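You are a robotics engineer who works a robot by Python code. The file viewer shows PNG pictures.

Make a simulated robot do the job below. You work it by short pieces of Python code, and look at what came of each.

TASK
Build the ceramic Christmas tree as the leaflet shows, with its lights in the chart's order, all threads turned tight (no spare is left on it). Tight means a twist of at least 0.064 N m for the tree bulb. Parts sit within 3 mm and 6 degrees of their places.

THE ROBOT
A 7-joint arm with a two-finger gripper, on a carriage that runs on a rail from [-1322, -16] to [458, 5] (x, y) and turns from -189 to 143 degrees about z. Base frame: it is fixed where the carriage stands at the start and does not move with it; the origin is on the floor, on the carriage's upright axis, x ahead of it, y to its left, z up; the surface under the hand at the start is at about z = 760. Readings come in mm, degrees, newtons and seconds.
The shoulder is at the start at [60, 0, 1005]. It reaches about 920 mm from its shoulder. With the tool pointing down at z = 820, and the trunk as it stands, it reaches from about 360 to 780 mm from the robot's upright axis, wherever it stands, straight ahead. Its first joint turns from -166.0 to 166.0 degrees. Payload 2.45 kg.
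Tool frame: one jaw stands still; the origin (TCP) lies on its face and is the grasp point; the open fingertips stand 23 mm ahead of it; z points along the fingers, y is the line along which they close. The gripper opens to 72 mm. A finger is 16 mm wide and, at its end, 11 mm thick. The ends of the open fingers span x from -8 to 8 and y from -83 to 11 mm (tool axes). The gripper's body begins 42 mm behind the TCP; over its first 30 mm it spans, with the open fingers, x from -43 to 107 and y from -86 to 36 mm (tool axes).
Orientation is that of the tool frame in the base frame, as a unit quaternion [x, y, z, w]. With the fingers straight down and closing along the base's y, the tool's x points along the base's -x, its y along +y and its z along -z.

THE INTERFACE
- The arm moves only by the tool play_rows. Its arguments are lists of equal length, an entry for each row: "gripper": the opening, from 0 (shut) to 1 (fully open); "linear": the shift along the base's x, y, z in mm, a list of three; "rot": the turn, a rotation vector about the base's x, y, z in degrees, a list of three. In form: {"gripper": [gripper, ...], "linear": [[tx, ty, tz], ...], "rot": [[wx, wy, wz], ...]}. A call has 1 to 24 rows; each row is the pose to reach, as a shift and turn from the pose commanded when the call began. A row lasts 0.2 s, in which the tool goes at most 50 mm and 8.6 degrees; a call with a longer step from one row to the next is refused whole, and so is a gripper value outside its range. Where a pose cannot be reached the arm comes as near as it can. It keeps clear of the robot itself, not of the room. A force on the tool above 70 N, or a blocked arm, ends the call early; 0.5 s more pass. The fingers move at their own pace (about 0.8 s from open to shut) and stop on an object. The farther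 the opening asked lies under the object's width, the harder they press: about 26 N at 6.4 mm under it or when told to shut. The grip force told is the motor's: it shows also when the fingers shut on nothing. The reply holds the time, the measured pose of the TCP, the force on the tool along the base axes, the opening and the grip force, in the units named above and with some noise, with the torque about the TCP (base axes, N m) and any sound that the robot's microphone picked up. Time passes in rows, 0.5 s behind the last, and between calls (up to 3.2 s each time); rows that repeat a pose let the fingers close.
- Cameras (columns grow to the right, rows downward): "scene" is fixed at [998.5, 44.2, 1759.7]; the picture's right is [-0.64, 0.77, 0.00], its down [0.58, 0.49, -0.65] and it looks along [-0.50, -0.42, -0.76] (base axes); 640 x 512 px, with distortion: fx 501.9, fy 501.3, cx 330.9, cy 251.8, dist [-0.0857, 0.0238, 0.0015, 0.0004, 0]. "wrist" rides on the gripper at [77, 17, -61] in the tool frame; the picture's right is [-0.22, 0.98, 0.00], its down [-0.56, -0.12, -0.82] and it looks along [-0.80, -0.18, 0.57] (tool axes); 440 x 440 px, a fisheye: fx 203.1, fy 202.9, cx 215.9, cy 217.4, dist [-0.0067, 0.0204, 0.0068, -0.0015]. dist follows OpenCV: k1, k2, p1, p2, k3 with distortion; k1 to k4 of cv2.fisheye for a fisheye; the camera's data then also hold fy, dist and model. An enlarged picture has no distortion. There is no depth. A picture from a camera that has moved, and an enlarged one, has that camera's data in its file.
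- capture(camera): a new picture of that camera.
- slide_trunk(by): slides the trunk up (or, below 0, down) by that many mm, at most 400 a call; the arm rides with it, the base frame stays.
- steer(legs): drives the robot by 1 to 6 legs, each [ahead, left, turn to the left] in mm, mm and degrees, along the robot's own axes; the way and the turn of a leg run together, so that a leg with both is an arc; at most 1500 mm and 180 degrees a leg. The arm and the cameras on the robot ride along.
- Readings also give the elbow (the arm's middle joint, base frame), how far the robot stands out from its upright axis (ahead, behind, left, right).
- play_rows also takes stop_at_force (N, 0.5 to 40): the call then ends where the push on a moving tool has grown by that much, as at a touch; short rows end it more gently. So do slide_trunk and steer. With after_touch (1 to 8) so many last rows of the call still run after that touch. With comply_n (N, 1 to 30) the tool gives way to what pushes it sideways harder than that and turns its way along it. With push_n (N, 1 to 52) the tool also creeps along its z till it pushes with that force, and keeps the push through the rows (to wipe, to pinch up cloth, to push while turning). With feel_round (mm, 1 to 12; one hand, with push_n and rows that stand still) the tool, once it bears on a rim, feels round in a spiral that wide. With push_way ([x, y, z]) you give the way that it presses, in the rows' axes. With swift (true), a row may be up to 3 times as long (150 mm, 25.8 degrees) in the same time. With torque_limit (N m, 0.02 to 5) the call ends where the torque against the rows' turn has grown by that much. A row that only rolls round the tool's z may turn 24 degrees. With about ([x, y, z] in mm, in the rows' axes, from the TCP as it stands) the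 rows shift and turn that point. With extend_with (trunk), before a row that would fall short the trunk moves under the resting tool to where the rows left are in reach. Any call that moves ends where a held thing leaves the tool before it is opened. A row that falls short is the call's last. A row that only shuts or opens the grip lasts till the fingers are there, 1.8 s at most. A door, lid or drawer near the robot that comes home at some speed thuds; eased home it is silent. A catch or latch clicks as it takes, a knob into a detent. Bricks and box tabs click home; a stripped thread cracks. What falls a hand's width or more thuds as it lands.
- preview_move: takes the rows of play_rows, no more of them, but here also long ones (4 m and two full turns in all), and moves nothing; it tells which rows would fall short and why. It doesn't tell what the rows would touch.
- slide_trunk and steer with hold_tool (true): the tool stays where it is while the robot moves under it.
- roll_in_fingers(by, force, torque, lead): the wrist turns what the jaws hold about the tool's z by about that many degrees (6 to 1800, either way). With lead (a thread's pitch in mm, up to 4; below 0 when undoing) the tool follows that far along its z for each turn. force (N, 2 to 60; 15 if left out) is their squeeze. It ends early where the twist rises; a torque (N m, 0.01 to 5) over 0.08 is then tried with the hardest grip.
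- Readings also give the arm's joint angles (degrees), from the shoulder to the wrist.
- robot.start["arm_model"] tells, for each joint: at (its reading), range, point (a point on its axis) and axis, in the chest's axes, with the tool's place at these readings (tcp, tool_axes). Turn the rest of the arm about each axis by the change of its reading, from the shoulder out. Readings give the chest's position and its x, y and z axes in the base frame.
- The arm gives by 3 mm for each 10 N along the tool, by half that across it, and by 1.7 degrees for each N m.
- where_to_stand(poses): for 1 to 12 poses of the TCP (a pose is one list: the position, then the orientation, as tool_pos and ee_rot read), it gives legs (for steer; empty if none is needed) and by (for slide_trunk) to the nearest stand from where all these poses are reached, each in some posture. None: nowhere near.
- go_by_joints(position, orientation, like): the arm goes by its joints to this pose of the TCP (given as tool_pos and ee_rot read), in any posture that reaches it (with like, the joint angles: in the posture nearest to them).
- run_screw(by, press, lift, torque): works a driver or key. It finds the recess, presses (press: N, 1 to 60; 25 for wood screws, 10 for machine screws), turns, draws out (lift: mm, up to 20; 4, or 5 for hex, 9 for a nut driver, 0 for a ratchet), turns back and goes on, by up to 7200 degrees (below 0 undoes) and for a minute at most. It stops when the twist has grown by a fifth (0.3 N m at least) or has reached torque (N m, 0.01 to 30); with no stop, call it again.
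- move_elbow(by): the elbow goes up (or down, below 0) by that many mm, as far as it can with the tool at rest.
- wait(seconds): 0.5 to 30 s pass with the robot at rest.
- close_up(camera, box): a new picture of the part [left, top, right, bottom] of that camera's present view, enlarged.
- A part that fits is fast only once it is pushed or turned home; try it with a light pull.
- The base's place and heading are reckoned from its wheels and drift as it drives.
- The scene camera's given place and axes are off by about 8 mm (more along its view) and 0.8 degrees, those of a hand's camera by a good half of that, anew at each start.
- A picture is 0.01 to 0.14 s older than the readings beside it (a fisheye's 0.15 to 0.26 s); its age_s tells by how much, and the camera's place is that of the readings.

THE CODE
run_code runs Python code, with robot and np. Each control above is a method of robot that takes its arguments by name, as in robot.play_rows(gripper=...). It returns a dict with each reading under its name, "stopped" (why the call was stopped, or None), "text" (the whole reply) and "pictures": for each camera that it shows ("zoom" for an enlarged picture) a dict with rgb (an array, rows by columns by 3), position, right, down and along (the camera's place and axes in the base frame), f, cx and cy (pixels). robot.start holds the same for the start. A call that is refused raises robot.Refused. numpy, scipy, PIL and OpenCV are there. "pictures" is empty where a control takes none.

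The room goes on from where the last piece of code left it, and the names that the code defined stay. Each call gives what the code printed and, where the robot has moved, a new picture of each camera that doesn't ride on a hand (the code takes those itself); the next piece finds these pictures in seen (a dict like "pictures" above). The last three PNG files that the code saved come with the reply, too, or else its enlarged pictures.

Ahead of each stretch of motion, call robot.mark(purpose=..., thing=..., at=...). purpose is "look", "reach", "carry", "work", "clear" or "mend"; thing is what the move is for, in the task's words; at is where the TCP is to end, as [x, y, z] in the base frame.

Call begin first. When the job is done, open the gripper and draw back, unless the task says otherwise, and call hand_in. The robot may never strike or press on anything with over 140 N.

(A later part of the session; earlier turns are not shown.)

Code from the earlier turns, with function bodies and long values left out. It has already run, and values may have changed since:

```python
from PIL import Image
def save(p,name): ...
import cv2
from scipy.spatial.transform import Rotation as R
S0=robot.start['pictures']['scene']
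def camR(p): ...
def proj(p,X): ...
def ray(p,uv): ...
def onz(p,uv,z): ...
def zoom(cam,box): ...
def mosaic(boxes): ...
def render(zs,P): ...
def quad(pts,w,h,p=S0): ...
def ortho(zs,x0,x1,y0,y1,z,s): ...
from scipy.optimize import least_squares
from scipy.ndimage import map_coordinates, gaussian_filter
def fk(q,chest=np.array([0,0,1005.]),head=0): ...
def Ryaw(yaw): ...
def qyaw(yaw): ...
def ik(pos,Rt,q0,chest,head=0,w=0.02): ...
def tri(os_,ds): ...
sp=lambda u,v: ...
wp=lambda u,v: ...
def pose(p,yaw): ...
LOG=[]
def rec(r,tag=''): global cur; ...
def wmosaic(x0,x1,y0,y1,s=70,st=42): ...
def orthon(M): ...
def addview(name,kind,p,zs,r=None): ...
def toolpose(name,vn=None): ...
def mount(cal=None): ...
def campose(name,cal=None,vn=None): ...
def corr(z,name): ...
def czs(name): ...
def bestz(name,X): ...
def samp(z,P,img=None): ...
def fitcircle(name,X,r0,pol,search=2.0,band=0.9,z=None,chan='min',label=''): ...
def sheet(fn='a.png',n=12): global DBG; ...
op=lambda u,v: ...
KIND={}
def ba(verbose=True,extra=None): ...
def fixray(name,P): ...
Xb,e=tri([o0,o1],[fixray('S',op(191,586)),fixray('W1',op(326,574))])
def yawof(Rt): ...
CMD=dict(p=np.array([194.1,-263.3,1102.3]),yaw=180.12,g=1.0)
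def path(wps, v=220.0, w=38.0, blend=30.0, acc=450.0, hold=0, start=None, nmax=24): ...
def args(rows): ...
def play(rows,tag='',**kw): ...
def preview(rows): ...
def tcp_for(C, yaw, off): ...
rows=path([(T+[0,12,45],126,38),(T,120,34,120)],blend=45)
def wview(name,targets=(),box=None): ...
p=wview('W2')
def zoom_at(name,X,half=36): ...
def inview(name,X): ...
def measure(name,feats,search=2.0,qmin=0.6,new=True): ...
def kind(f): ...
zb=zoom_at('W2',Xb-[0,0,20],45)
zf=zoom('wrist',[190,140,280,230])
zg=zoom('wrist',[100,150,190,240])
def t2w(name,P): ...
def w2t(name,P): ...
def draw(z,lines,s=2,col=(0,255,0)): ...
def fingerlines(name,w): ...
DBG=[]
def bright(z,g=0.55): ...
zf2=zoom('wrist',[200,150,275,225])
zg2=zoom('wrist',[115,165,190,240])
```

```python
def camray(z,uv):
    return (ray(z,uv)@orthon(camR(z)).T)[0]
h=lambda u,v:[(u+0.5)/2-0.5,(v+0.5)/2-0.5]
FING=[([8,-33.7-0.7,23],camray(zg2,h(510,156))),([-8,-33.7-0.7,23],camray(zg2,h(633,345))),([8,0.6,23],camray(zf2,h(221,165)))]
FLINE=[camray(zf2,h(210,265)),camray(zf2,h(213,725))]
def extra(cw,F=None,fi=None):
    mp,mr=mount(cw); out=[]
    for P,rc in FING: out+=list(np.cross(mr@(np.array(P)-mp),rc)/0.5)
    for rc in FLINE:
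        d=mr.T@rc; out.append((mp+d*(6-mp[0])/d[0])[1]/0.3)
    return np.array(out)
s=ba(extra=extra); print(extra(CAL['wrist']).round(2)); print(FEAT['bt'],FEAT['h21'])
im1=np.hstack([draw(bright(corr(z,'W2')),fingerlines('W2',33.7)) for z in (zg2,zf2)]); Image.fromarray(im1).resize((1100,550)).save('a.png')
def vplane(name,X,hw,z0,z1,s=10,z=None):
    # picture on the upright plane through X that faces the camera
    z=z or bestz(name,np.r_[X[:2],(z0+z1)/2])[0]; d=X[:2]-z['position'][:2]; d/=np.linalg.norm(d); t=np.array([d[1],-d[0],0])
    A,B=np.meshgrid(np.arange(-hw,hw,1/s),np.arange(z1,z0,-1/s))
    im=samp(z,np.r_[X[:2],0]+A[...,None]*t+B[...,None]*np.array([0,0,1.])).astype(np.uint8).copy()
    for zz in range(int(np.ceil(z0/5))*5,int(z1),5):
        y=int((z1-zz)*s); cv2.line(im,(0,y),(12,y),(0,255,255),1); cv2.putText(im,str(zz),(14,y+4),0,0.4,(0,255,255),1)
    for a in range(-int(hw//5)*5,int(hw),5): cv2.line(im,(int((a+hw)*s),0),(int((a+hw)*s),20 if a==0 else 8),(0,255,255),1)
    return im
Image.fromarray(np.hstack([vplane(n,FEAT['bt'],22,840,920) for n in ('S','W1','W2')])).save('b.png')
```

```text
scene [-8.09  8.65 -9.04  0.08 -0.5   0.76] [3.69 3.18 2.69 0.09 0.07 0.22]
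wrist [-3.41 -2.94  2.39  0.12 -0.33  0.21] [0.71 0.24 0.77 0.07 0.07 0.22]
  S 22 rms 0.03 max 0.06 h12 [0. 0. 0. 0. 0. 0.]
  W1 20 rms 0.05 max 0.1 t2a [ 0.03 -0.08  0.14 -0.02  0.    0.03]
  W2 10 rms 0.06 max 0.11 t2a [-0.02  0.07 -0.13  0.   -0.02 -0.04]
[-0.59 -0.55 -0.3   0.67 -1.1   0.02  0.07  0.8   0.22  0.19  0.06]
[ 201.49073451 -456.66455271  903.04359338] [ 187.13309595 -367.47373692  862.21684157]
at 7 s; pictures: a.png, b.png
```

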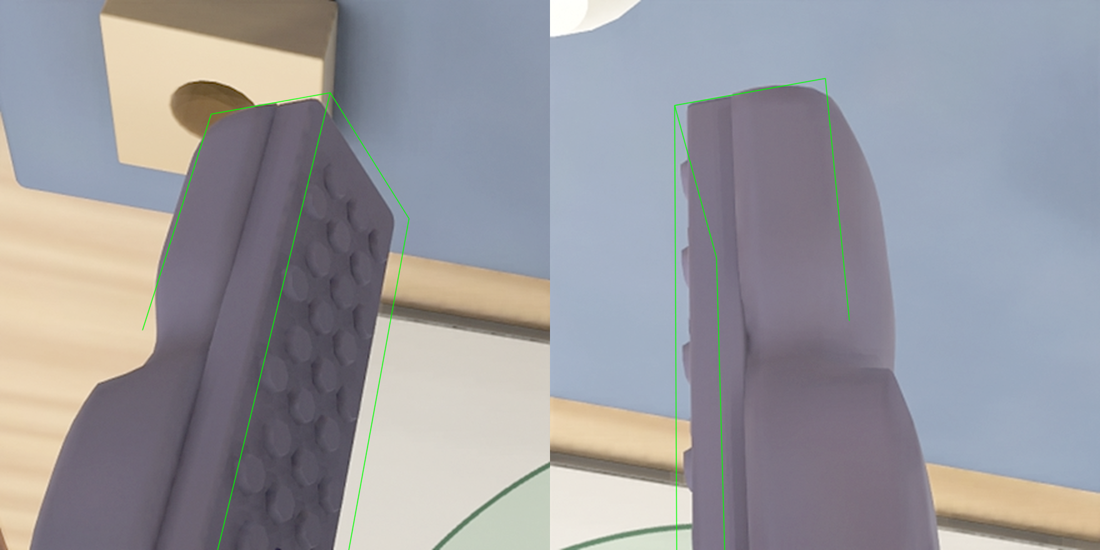

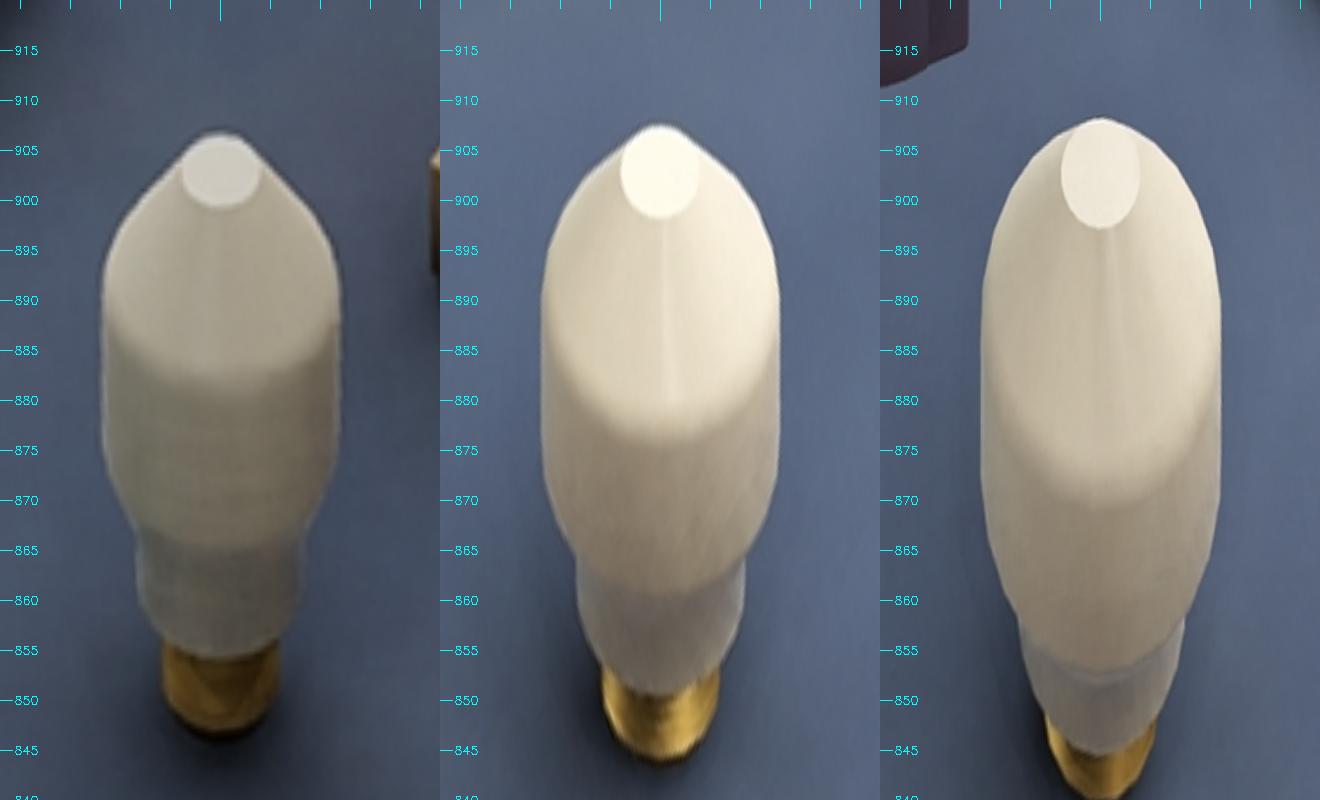

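```python
B=FEAT['bt'].copy()
T=tcp_for([B[0],B[1],892],120,14.5)
rows=path([(tcp_for([B[0],B[1],925],120,16.5),120,34,110),(T,120,31,70)],blend=15)
play(rows,'bulb down')
p=wview('W3')
measure('W3',['bt','top','blk'],search=3)
zb=zoom_at('W3',B-[0,0,20],60)
print('bulb top in tool',w2t('W3',FEAT['bt']))
Image.fromarray(np.hstack([draw(bright(zb,0.8),fingerlines('W3',cur['width'])),cv2.resize(p['rgb'],(880,880))])).save('b.png'); sheet()
```

```text
bulb down t 8.3 pos [ 213.1 -448.9  891.5] rot [ -0.26  -0.02 119.74] F [0.1, -0.3, -0.7] M [0.03, 0.01, -0.03] w 31.1 0.1 q [59.4, 42.8, -69.1, 107.4, 24.3, 74.7, -107.0]  
   cmd [ 214.  -449.4  892. ] 120.0 err [-0.9  0.5 -0.5]
W3 camtool [ 213.3 -448.5  891.6] 119.59 read [ 213.1 -448.9  891.5] 119.74
bt X | top [0.55 0.02] 8.51 0.86 | blk X | 
bulb top in tool [ -1.1141659  -14.0654556  -11.53436208]
at 8 s; pictures: scene, b.png, a.png
```

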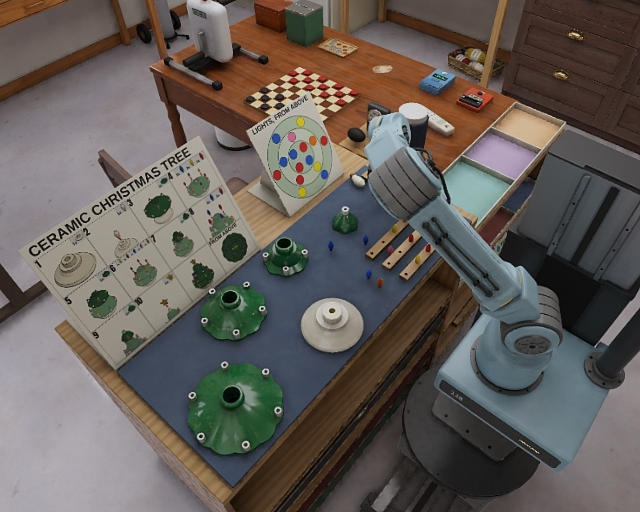

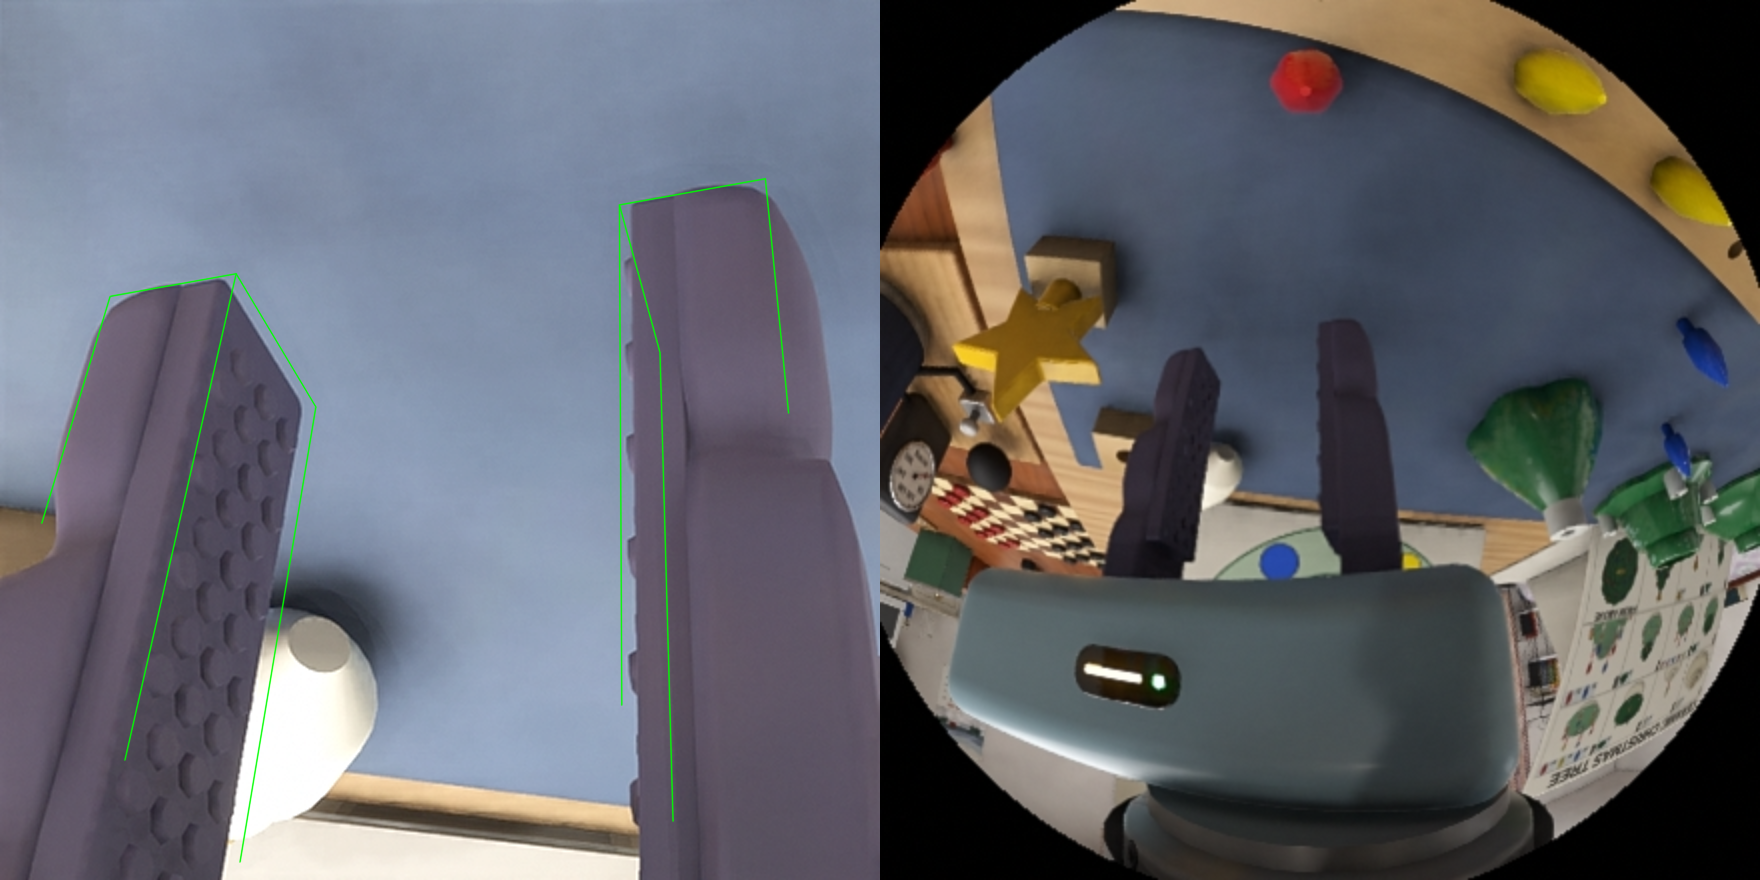

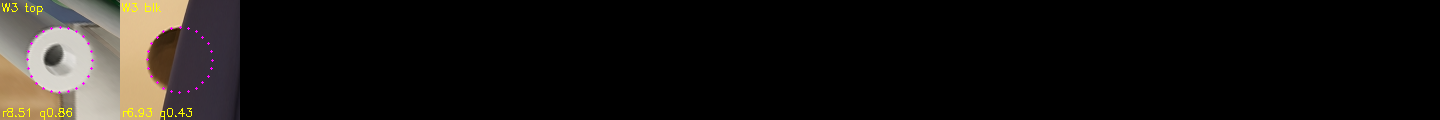

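```python
z=zoom('scene',[320,150,420,230]); z2=zoom('scene',[320,150,420,230]); z3=zoom('wrist',[110,190,220,280])
Image.fromarray(np.hstack([z['rgb'],cv2.resize(z3['rgb'],(512,512))])).save('a.png')
im=ortho([corr(z,'S')],120,320,-620,-440,860,5); Image.fromarray(im).save('b.png')
print(cur['text']); print(rows.round(2))
```

```text
time_s: 8.3
tool_pos: [213.1, -448.9, 891.5]
ee_rot: [0.502, 0.865, 0.002, 0.001]
wrist_force: [0.1, -0.3, -0.7]
moment: [0.03, 0.01, -0.03]
width: 31.1
grasp_force: 0.1
joint angles: [59.4, 42.8, -69.1, 107.4, 24.3, 74.7, -107.0]
elbow: [447.3, -261.4, 1194.7]
joints allow a turn about the tool's z of: [350.0, -130.0]
trunk travel left (down, up): [-388.0, 202.0]
robot x, y, heading: [273.3, 4.4, 0.1]
stands out: [396.0, 1806.0, 218.0, 514.0]
chest position: [273.2, 3.9, 905.6]
chest axes: [[1.0, 0.0015, 0.0], [-0.0015, 1.0, 0.0], [0.0, 0.0, 1.0]]
[[ 213.89 -448.02  946.03  120.      0.47]
 [ 215.2  -448.41  927.18  120.      0.47]
 [ 215.09 -448.8   912.17  120.      0.45]
 [ 214.44 -449.19  899.4   120.      0.44]
 [ 214.05 -449.41  892.    120.      0.43]]
at 8 s; pictures: a.png, b.png
```

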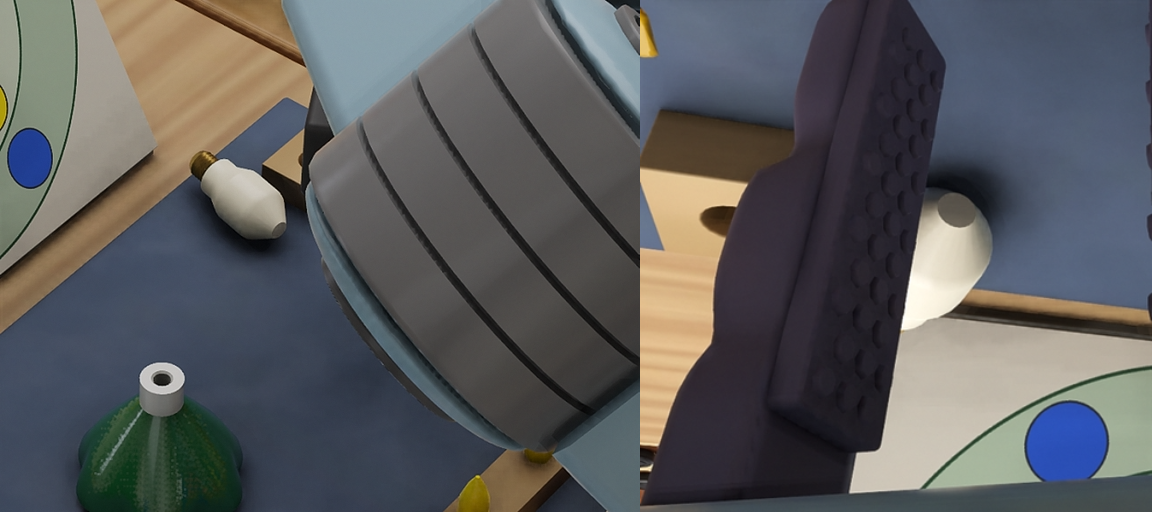

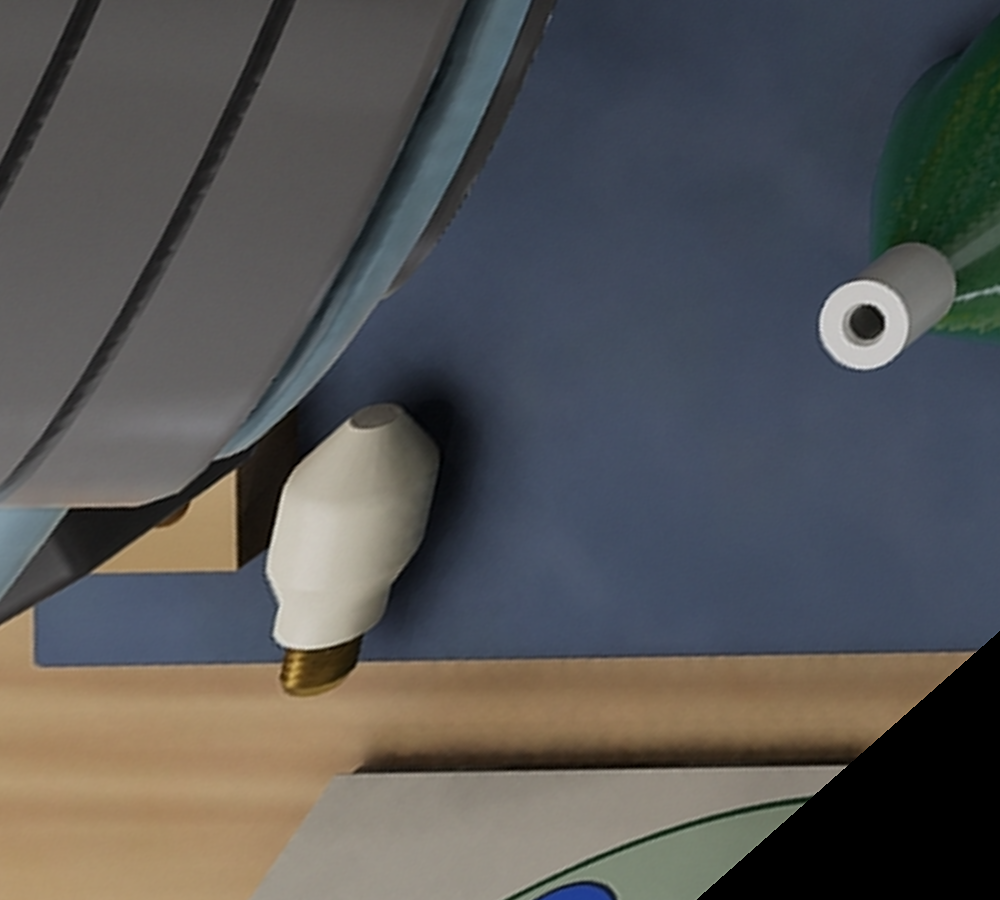

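```python
addview('S2','scene',S0,[z,z2])
zs=corr(z,'S2'); zw=corr(z3,'W3')
Xt,e=tri([zs['position'],zw['position']],[ray(zs,[278.5,230])[0],ray(zw,[(956-640)*440/512,210*440/512])[0]]); print('top disc',Xt,e)
for zz in (858,860,863): print('base end at',zz,onz(zs,[[199,158]],zz))
print('blk',FEAT['blk'])
# silhouette of a solid of revolution
def sil(z,P0,a,prof):
    a=a/np.linalg.norm(a); u=np.cross(a,[0.3,0.2,1.0] if abs(a[2])<0.9 else [1,0,0]); u/=np.linalg.norm(u); v=np.cross(a,u)
    an=np.linspace(0,2*np.pi,49)
    return [P0+a*h+r*(np.cos(an)[:,None]*u+np.sin(an)[:,None]*v) for h,r in prof]
BPROF=[(0,4),(12,12),(27,12),(35,8.5),(42,8.3),(42,6),(51,6),(52,5)]
a=onz(zs,[[199,158]],Xt[2])[0]-Xt; print(a,np.linalg.norm(a))
zs6=corr(zoom('scene',[335,162,385,202]),'S2')
im=np.hstack([draw(zs6,sil(zs6,Xt,a,BPROF),s=2)[200:1000,200:1100],draw(zw,sil(zw,Xt,a,BPROF),s=2)[:800]])
Image.fromarray(im).save('a.png')
Image.fromarray(ortho(czs('S'),120,220,-570,-500,FEAT['blk'][2],10)).save('b.png')
```

```text
top disc [ 196.0392353  -522.4868235   861.22490379] [np.float64(0.21146759602263163), np.float64(0.2114675960226423)]
base end at 858 [[ 179.95675799 -577.71449708  858.        ]]
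base end at 860 [[ 181.7725786  -576.30171232  860.        ]]
base end at 863 [[ 184.49630952 -574.18253519  863.        ]]
blk [ 154.96953383 -535.99128109  863.97918946]
[-13.15455392 -52.94962612   0.        ] 54.559189833878975
at 8 s; pictures: a.png, b.png
```

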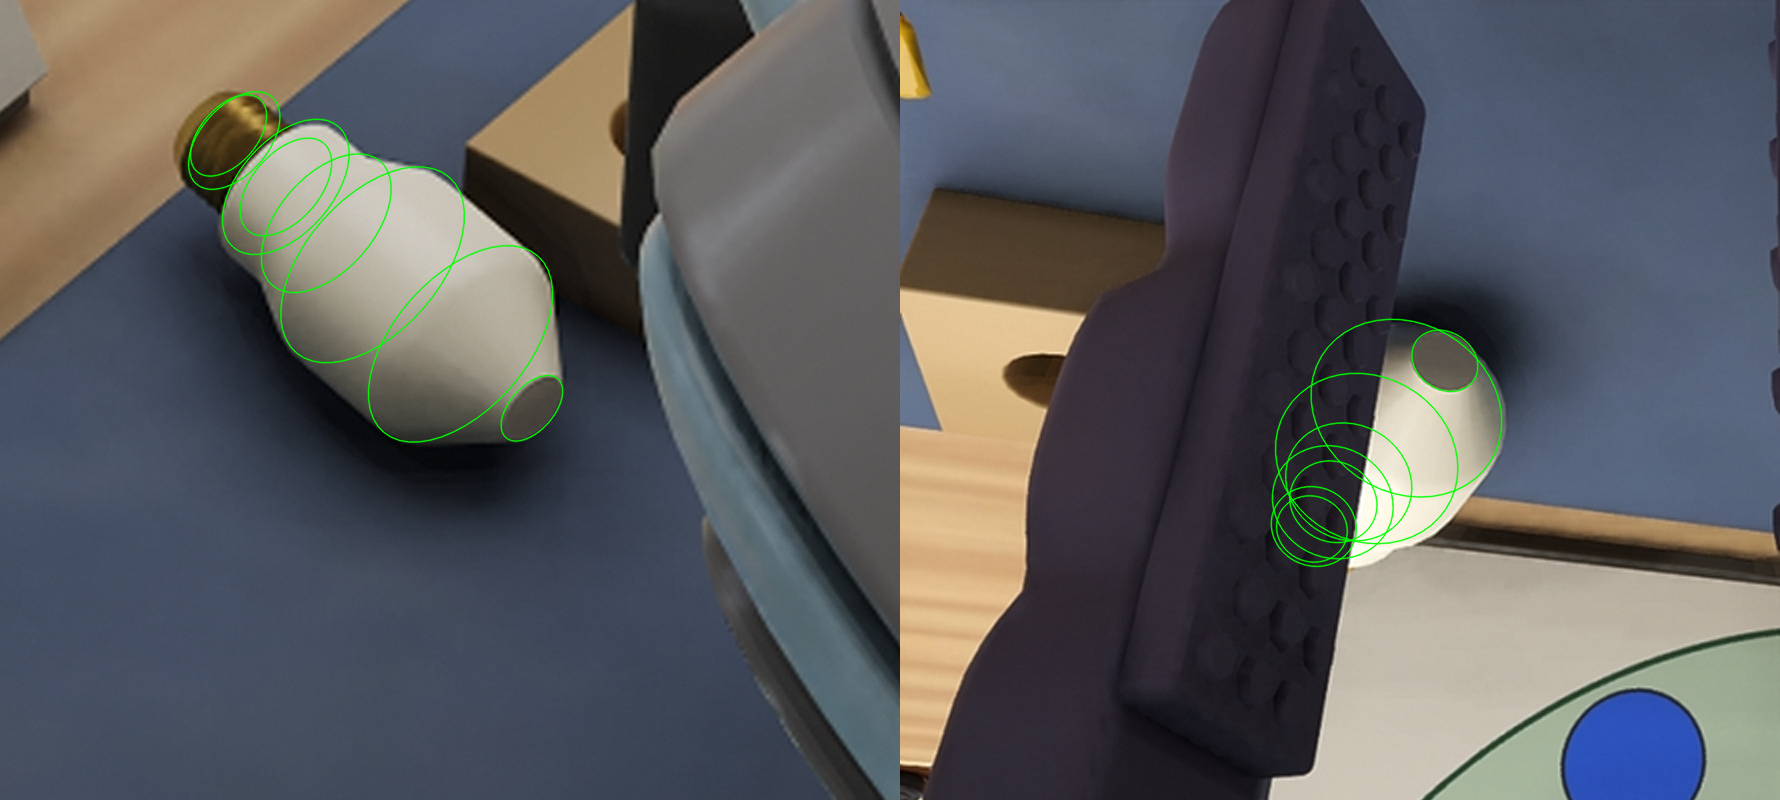

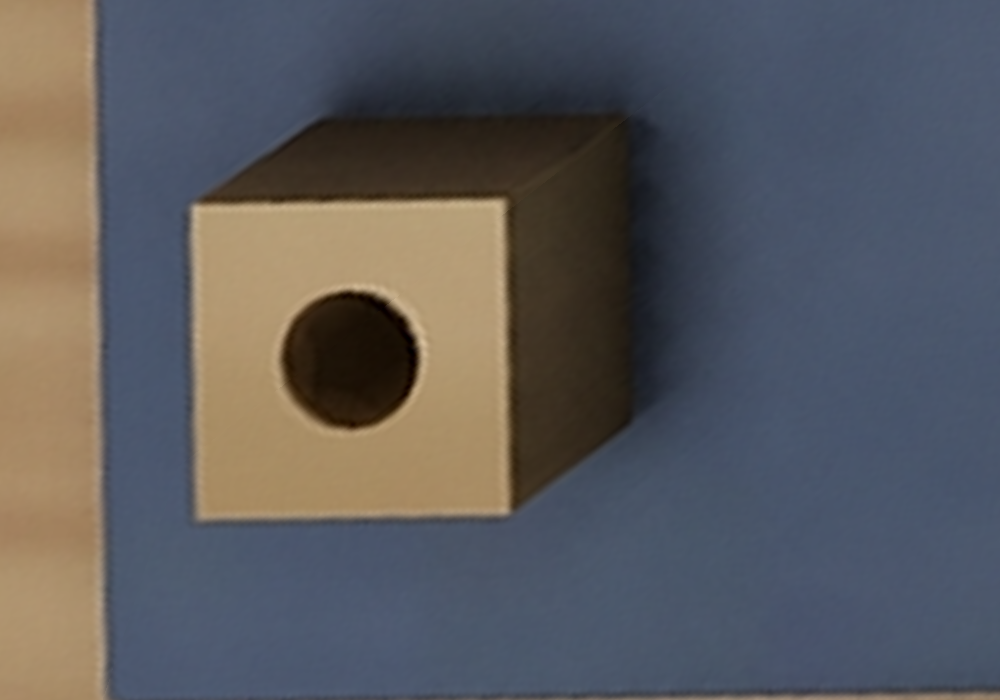

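```python
OBS.pop(('W3','top'),None)
im=ortho(czs('S'),470,950,-620,-220,872.5,3); Image.fromarray(im).save('a.png')
Bc=np.array([566,-316,0.])
Image.fromarray(np.hstack([vplane('S',Bc,75,800,940,s=6),vplane('W1',Bc,75,800,940,s=6)])).save('b.png')
for f in FEAT: print(f,FEAT[f].round(1),end='; ')
```

```text
h00 [ 140.9 -272.8  862.2]; h05 [ 364.3 -269.2  862.2]; h10 [ 141.6 -320.5  862.2]; h12 [ 231.  -319.   862.2]; h14 [ 320.3 -317.6  862.2]; h15 [ 365.  -316.9  862.2]; h20 [ 142.4 -368.2  862.2]; h21 [ 187.1 -367.5  862.2]; h24 [ 321.1 -365.3  862.2]; h25 [ 365.8 -364.6  862.2]; blk [ 155. -536.  864.]; top [ 327.  -477.5  904. ]; t3a [ 470.3 -479.4  873. ]; t3b [ 533.5 -478.4  873. ]; t3c [ 534.4 -541.6  873. ]; t2a [ 642.6 -442.   872.9]; t2b [ 717.4 -440.7  872.9]; t2c [ 620.7 -513.4  872.9]; t2d [ 681.8 -556.4  872.9]; t2e [ 741.6 -511.5  872.9]; t3n [ 502.4 -510.5  907.8]; t3d [ 471.4 -542.6  873. ]; bt [ 201.5 -456.7  903. ];
at 8 s; pictures: a.png, b.png
```

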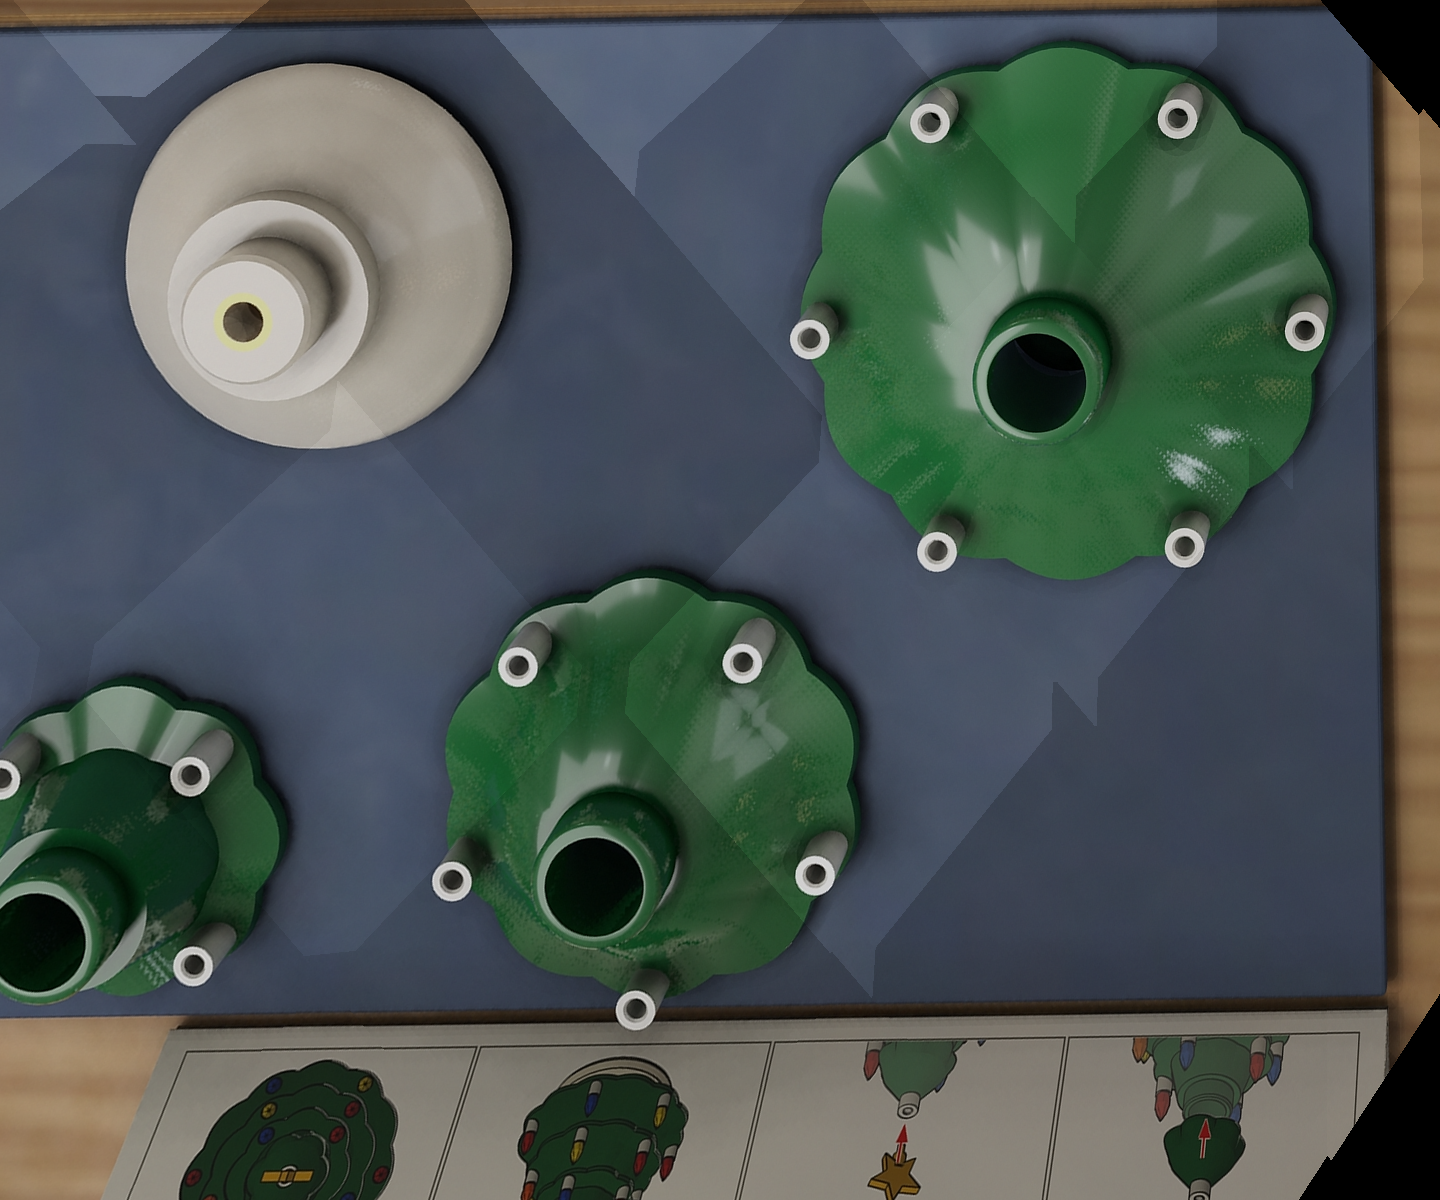

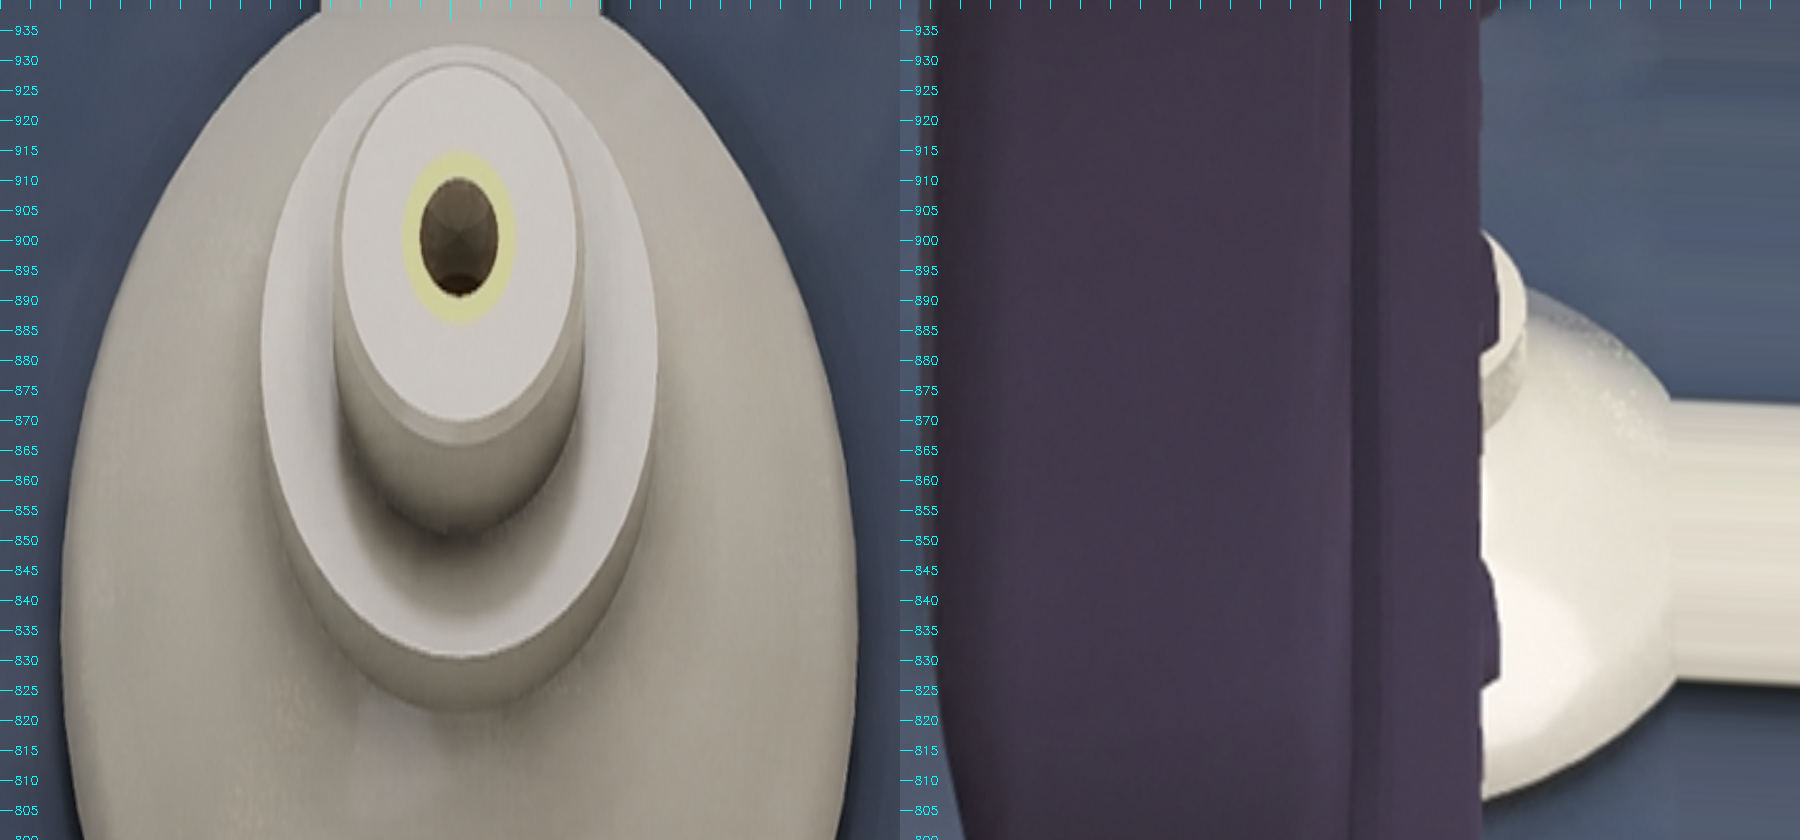

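```python
def sdf2(rho,hh,prof):
    P=np.array([(prof[0][0],-5)]+list(prof)+[(prof[-1][0],-5)],float)  # (h,r)
    q=np.stack([hh,rho],-1); d=np.full(rho.shape,1e9)
    for A,Bq in zip(P[:-1],P[1:]):
        e=Bq-A; t=np.clip(((q-A)@e)/(e@e+1e-12),0,1); d=np.minimum(d,np.linalg.norm(q-A-t[...,None]*e,axis=-1))
    pr=np.array(prof,float); ins=(hh>pr[0,0])&(hh<pr[-1,0])&(rho<np.interp(hh,pr[:,0]+np.arange(len(pr))*1e-6,pr[:,1]))
    return np.where(ins,-d,d)
def raysdf(o,D,P0,a,prof):
    L=prof[-1][0]-prof[0][0]; mid=P0+a*(prof[0][0]+L/2); t0=D@(mid-o); span=L/2+max(r for h,r in prof)
    for n in (41,15,15):
        ts=t0[:,None]+np.linspace(-span,span,n)[None]; Q=o+D[:,None]*ts[...,None]-P0; hh=Q@a
        s=sdf2(np.linalg.norm(Q-hh[...,None]*a,axis=-1),hh,prof); k=s.argmin(1); t0=ts[np.arange(len(D)),k]; span=span*2/(n-1)
    return s.min(1)
def contour(z,P0,a,prof,n=110):
    H,W=z['rgb'].shape[:2]; C=[proj(z,c) for c in sil(z,P0,a,prof)]; allp=np.vstack(C); mn=allp.min(0)-4; S=max(1,int(900/np.ptp(allp,axis=0).max()))
    sz=((allp.max(0)+4-mn)*S).astype(int); m=np.zeros((sz[1],sz[0]),np.uint8)
    for c0,c1 in zip(C[:-1],C[1:]): cv2.fillConvexPoly(m,cv2.convexHull(np.round((np.vstack([c0,c1])-mn)*S).astype(np.int32)),1)
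    c=max(cv2.findContours(m,cv2.RETR_EXTERNAL,cv2.CHAIN_APPROX_NONE)[0],key=len)[:,0].astype(float)
    cs=np.stack([gaussian_filter(c[:,k],5,mode='wrap') for k in (0,1)],1); t=np.roll(cs,-3,0)-np.roll(cs,3,0); t/=np.linalg.norm(t,axis=1)[:,None]+1e-9
    i=np.linspace(0,len(c)-1,n,endpoint=False).astype(int); nn=np.c_[-t[i,1],t[i,0]]; p=cs[i]/S+mn
    if ((p-p.mean(0))*nn).sum()<0: nn=-nn
    ok=(p[:,0]>3)&(p[:,0]<W-4)&(p[:,1]>3)&(p[:,1]<H-4)
    return p[ok],nn[ok]
def score_img(z,col):
    I=np.asarray(z['rgb']).astype(np.float32)
    if col is None: return I
    r,g,b=I[...,0],I[...,1],I[...,2]
    return {'red':r-g,'pink':r-g,'orange':r-b,'yellow':(r+g)/2-b,'blue':b-0.3*g-1.3*r,'white':r}[col][...,None]
def edges(z,P0,a,prof,band,col=None,keep=None):
    p,nn=contour(z,P0,a,prof); ppm=z['f']/((P0-z['position'])@z['along']); I=gaussian_filter(score_img(z,col),(0.7,0.7,0))
    ts=np.linspace(-band*ppm,band*ppm,41); dl=max(0.8,0.15*ppm)
    def sm(o): 
        q=p[:,None]+nn[:,None]*(ts+o)[None,:,None]
        return np.stack([map_coordinates(I[...,k],[q[...,1],q[...,0]],order=1,mode='nearest') for k in range(I.shape[2])],-1)
    d=sm(-dl)-sm(dl); e=np.linalg.norm(d,axis=-1) if col is None else d[...,0]
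    e=e*(1-0.3*(np.linspace(-1,1,41)**2))[None]; k=e.argmax(1); w=e.max(1)
    ee=np.clip(e-0.75*w[:,None],0,None)*(np.abs(np.arange(41)[None]-k[:,None])<8); t=(ee*ts).sum(1)/np.maximum(ee.sum(1),1e-6)
    ok=(k>0)&(k<40)&(w>max(5,0.2*np.percentile(w,75))); uv=(p+nn*t[:,None])[ok]
    if keep is not None: uv=uv[keep(uv)]
    return uv
def fitrev(zs,model,x0,prior,bands=(2.0,1.0,0.6),col=None,label='',keep=None,dbg=True):
    x0=np.array(x0,float); x=x0.copy()
    for band in bands:
        P0,a,prof=model(x); E=[edges(z,P0,a,prof,band,col,keep) for z in zs]; D=[ray(z,uv) if len(uv) else np.zeros((0,3)) for z,uv in zip(zs,E)]
        def f(x):
            P0,a,prof=model(x)
            return np.concatenate([raysdf(np.array(z['position']),d,P0,a,prof)/0.2 for z,d in zip(zs,D) if len(d)]+[(x-x0)/np.array(prior)])
        s=least_squares(f,x,loss='cauchy',f_scale=max(0.7,band),diff_step=None,x_scale=np.minimum(np.array(prior,float),1),max_nfev=25); x=s.x
    P0,a,prof=model(x); res=np.abs(s.fun[:-len(x)])*0.2
    if dbg:
        for z in zs:
            p,_=contour(z,P0,a,prof,60); c=(p.min(0)+p.max(0))/2; hw=np.ptp(p,axis=0).max()*0.62; k=120/hw
            M=np.array([[k,0,120-k*c[0]],[0,k,120-k*c[1]]]); im=cv2.warpAffine(np.asarray(z['rgb']).astype(np.uint8),M,(240,240),flags=cv2.INTER_CUBIC)
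            for q in (p-c)*k+120: cv2.circle(im,(int(q[0]*16),int(q[1]*16)),14,(0,255,0),-1,cv2.LINE_AA,4)
            cv2.putText(im,label,(2,14),0,0.5,(255,255,255),1); DBG.append(im)
    return x,float(np.median(res)),int((res<0.3).sum())
def prof_b(x): return [(0,4),(x[0],12),(x[1],12),(x[2],x[3]),(x[4],x[5]),(x[4]+0.01,x[6]),(x[7]-1,x[6]),(x[7],x[6]-1)]
DBG=[]
zsS=[bestz(n,FEAT['bt']-[0,0,25])[0] for n in ('S','W1','W2')]
xb,md,n=fitrev(zsS,lambda x:(np.array([x[8],x[9],x[10]]),np.array([0,0,-1.]),prof_b(x)),[12,27,35,8.5,42,8.3,6,53,*FEAT['bt']],[2,2,2,1,2,1,.5,2,1,1,1],label='stand'); print(xb.round(2),md,n)
BPROF=prof_b(xb)
def lying(x):
    az,el=np.radians(x[3:5]); return x[:3],np.array([np.cos(az)*np.cos(el),np.sin(az)*np.cos(el),np.sin(el)]),BPROF
xl,md,n=fitrev([zs6,zw],lying,[*Xt,-103,0],[1,1,1,4,1],label='lying'); print(xl.round(2),md,n)
sheet(n=5)
```

```text
[  11.51   26.14   34.75    8.72   41.14    8.35    5.87   51.41  201.46 -456.67  903.01] 0.06416689905613442 310
[ 195.97 -522.27  861.42 -101.42    1.3 ] 0.08221369760489876 158
at 8 s; pictures: a.png
```

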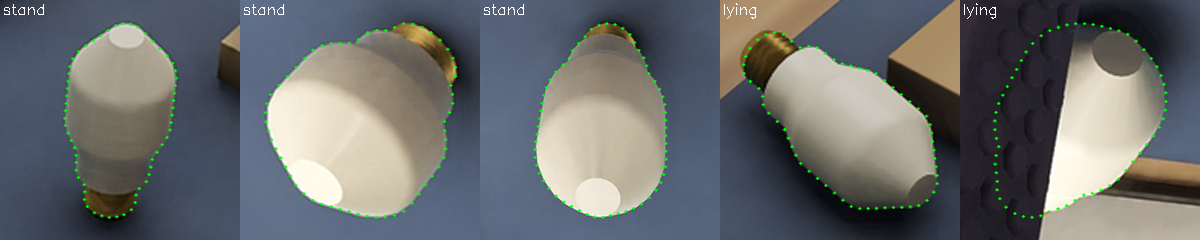

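```python
def Rof(o):
    o=np.atleast_1d(np.asarray(o,float)); o=np.r_[o,0,0][:3]
    return Ryaw(o[0])@R.from_euler('y',o[1],degrees=True).as_matrix()@R.from_euler('x',o[2],degrees=True).as_matrix()
def oof(Rt,near=None):
    y,t,r=R.from_matrix(Ryaw(0).T@Rt).as_euler('ZYX',degrees=True); y=-y
    near=CMD['o'][0] if near is None else near
    return np.array([y+360*round((near-y)/360),t,r])
CMD=dict(p=CMD['p'].copy(),o=np.array([CMD['yaw'],0,0.]),g=CMD['g']*72.2)
def O(o): return np.r_[np.atleast_1d(np.asarray(o,float)),0,0][:3]
def path(wps,v=200.,w=36.,blend=30.,acc=400.,hold=0,start=None,vend=10):
    # wps: (pos,orientation or None,grip mm or None[,vmax]); the grip is switched once, where its leg begins
    st=start or CMD
    P=[np.r_[st['p'],st['o']]]; V=[]; G=[st['g']]
    for wp in wps:
        P.append(np.r_[P[-1][:3] if wp[0] is None else np.asarray(wp[0],float),P[-1][3:] if wp[1] is None else O(wp[1])]); V.append(wp[3] if len(wp)>3 else v); G.append(G[-1] if wp[2] is None else wp[2])
    L=lambda a,b:max(np.linalg.norm(b[:3]-a[:3]),(R.from_matrix(Rof(b[3:])@Rof(a[3:]).T).magnitude()*57.3*v/w if np.abs(b[3:]-a[3:]).max()>1e-9 else 0),1e-4)
    pts=[P[0]]; vl=[V[0]]; gl=[G[1]]
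    for i in range(1,len(P)):
        a=pts[-1]; b=P[i]
        if i<len(P)-1:
            bl=blend[i-1] if hasattr(blend,'__len__') else blend
            p0=b+(P[i-1]-b)*min(bl/(np.linalg.norm(b[:3]-P[i-1][:3])+1e-6),0.5); p2=b+(P[i+1]-b)*min(bl/(np.linalg.norm(P[i+1][:3]-b[:3])+1e-6),0.5)
            for t in np.linspace(0,1,40)[1:]: pts.append(a+(p0-a)*t); vl.append(V[i-1]); gl.append(G[i])
            for t in np.linspace(0,1,20)[1:]: pts.append((1-t)**2*p0+2*t*(1-t)*b+t*t*p2); vl.append(V[i-1]*(1-t)+V[i]*t); gl.append(G[i] if t<0.5 else G[i+1])
        else:
            for t in np.linspace(0,1,40)[1:]: pts.append(a+(b-a)*t); vl.append(V[i-1]); gl.append(G[i])
    pts=np.array(pts); vl=np.array(vl,float)
    ds=np.array([L(pts[i],pts[i+1]) for i in range(len(pts)-1)])
    vl[0]=min(vl[0],20); vl[-1]=min(vl[-1],vend)
    for i in range(1,len(vl)): vl[i]=min(vl[i],np.sqrt(vl[i-1]**2+2*acc*ds[i-1]))
    for i in range(len(vl)-2,-1,-1): vl[i]=min(vl[i],np.sqrt(vl[i+1]**2+2*acc*0.6*ds[i]))
    T=np.r_[0,np.cumsum(ds/((vl[1:]+vl[:-1])/2))]
    n=max(1,int(np.ceil(T[-1]/0.2))); ts=np.linspace(0,T[-1],n+1)[1:]
    rows=np.stack([np.interp(ts,T,pts[:,k]) for k in range(6)]+[np.array(gl)[np.clip(np.searchsorted(T,ts-0.1),0,len(gl)-1)]],1)
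    rows[-1,6]=G[-1]
    return np.vstack([rows]+[rows[-1:]]*hold)
def args(rows):
    R0=Rof(CMD['o'])
    return dict(gripper=[float(np.clip(r[6]/72.2,0,1)) for r in rows],linear=[[float(x) for x in r[:3]-CMD['p']] for r in rows],rot=[[float(x) for x in R.from_matrix(Rof(r[3:6])@R0.T).as_rotvec(degrees=True)] for r in rows])
def rec(r,tag=''):
    global cur
    cur=r; LOG.append((tag,{k:v for k,v in r.items() if k!='pictures'}))
    print(f"[{tag}] t",r.get('time_s'),'pos',r['tool_pos'],'o',oof(R.from_quat(r['ee_rot']).as_matrix()).round(2),'F',r['wrist_force'],'M',r['moment'],'w',r['width'],r['grasp_force'],'q',np.round(r['joint angles']).astype(int),('STOP: '+str(r['stopped'])) if r['stopped'] else '')
    known=('time_s','tool_pos','ee_rot','wrist_force','moment','width','grasp_force','joint angles','elbow','joints allow','trunk travel','robot x','stands out','chest')
    for l in r['text'].split('\n'):
        if not l.startswith(known): print('     >',l)
    return r
def play(rows,tag='',**kw):
    rows=np.array(rows,float)
    for i in range(0,len(rows),24):
        ch=rows[i:i+24]; r=robot.play_rows(**args(ch),**kw)
        CMD.update(p=ch[-1,:3].copy(),o=ch[-1,3:6].copy(),g=ch[-1,6]); rec(r,tag)
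        print('     cmd',CMD['p'].round(1),CMD['o'].round(1),'err',(np.array(r['tool_pos'])-CMD['p']).round(1))
        if r['stopped']: break
    return r
def tcp_at(C,o,pt):  # tool pose that puts tool point pt on C
    return np.asarray(C,float)-Rof(O(o))@np.asarray(pt,float)
print(np.allclose(oof(Rof([78,-30,2]),78),[78,-30,2]))
Pl=np.array([196.0,-522.3,862.0]); al=np.array([np.cos(np.radians(-101.4)),np.sin(np.radians(-101.4)),0]); oP=[78.6,-30,0]
N=Pl+al*47
Tn=tcp_at(N,oP,[0,-15,16.8]); print(Tn)
for c in ([8,-30,23],[8,-42,23],[8,-30,19],[8,-42,19],[8,-43,10],[85,20,-49],[107,20,-66],[22,-86,-42],[-43,0,-42]): print(c,(Tn+Rof(oP)@np.array(c)).round(1))
wps=[([213,-460,935],[112,-5],30),(Tn+[0,8,58],oP,30),(Tn+[0,0,35],oP,30,80)]
rows=path(wps,blend=[25,12]); print(rows.round(1)); 
Tb=tcp_at([566.6,-313.7,904+32.5+15],[30,60],[0,-12,16.5])
pr=np.vstack([rows,np.r_[Tn,oP,30],path([(Tn+[30,30,110],[75,-20],None),(Tb+[-30,-20,40],[32,55],None),(Tb,[30,60],None)],start=dict(p=Tn,o=O(oP),g=30))])
preview(pr);
```

```text
True
[ 203.07449428 -563.10332745  876.54922678]
[8, -30, 23] [ 172.8 -561.7  852.6]
[8, -42, 23] [ 161.  -559.3  852.6]
[8, -30, 19] [ 173.2 -559.7  856.1]
[8, -42, 19] [ 161.4 -557.3  856.1]
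[8, -43, 10] [ 161.3 -552.7  863.9]
[85, 20, -49] [ 242.1 -470.9  876.5]
[107, 20, -66] [ 247.5 -443.9  880.2]
[22, -86, -42] [ 126.7 -506.8  901.9]
[-43, 0, -42] [ 199.9 -579.   934.4]
[[ 213.8 -451.6  901.   118.3   -1.     0.    30. ]
 [ 213.3 -457.1  920.2  114.5   -3.5    0.    30. ]
 [ 212.  -469.2  932.   109.1   -7.3    0.    30. ]
 [ 210.5 -484.   934.9  103.6  -11.3    0.    30. ]
 [ 208.9 -499.5  934.8   98.1  -15.4    0.    30. ]
 [ 207.3 -515.   934.7   92.7  -19.5    0.    30. ]
 [ 205.6 -530.5  934.7   87.2  -23.5    0.    30. ]
 [ 204.3 -543.6  934.6   82.6  -27.     0.    30. ]
 [ 203.3 -554.7  930.4   79.3  -29.5    0.    30. ]
 [ 203.1 -561.1  917.4   78.6  -30.     0.    30. ]
 [ 203.1 -563.1  911.5   78.6  -30.     0.    30. ]]
31 rows; every row is in reach
at 8 s; pictures: scene
```

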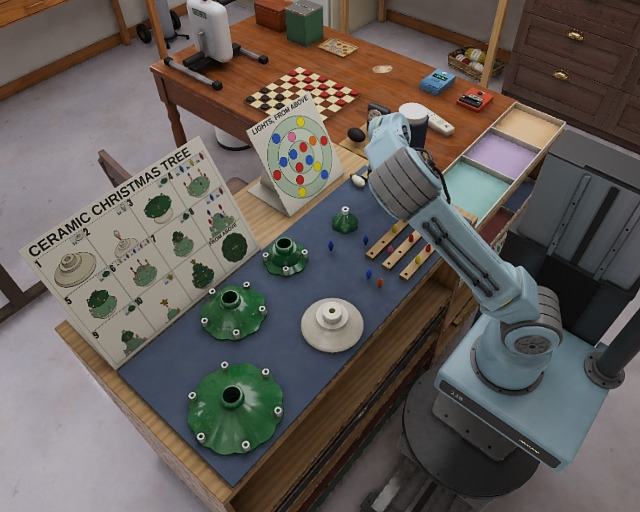

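```python
N=Pl+al*52
Tn=tcp_at(N,oP,[0,-13,16.8])
robot.mark(purpose='mend',thing='tree bulb',at=Tn.round(1).tolist())
rows=path([([213,-460,935],[112,-5],27),(Tn+[0,10,52],oP,None),(Tn+[0,0,26],oP,None,70)],blend=[25,12])
play(rows,'over neck')
p=wview('W4')
zw=zoom_at('W4',Pl+al*30,55); DBG=[]
x,md,n=fitrev([zw],lying,[*Pl,-101.4,0],[1.5,1.5,.5,1,.5],label='lying'); print(x.round(2),md,n)
zs=corr(zoom('scene',[320,110,460,222]),'S')
Image.fromarray(np.hstack([draw(zw,sil(zw,Pl,al,BPROF)+fingerlines('W4',cur['width'])),cv2.resize(p['rgb'],(880,880))])).save('a.png'); save(zs,'b.png')
```

```text
[over neck] t 11.0 pos [199.6, -568.4, 903.7] o [ 78.55 -29.72  -0.1 ] F [-0.2, 0.0, -0.3] M [-0.04, 0.01, -0.01] w 27.1 0.1 q [ 58  54 -78 102  66  65 -80] 
     cmd [ 200.1 -567.6  902.5] [ 78.6 -30.    0. ] err [-0.5 -0.8  1.2]
W4 camtool [ 200.3 -567.7  902.4] 78.44 read [ 199.6 -568.4  903.7] 78.55
[ 197.18 -522.95  860.03 -101.43    1.89] 0.048987120065338105 101
at 11 s; pictures: scene, a.png, b.png
```

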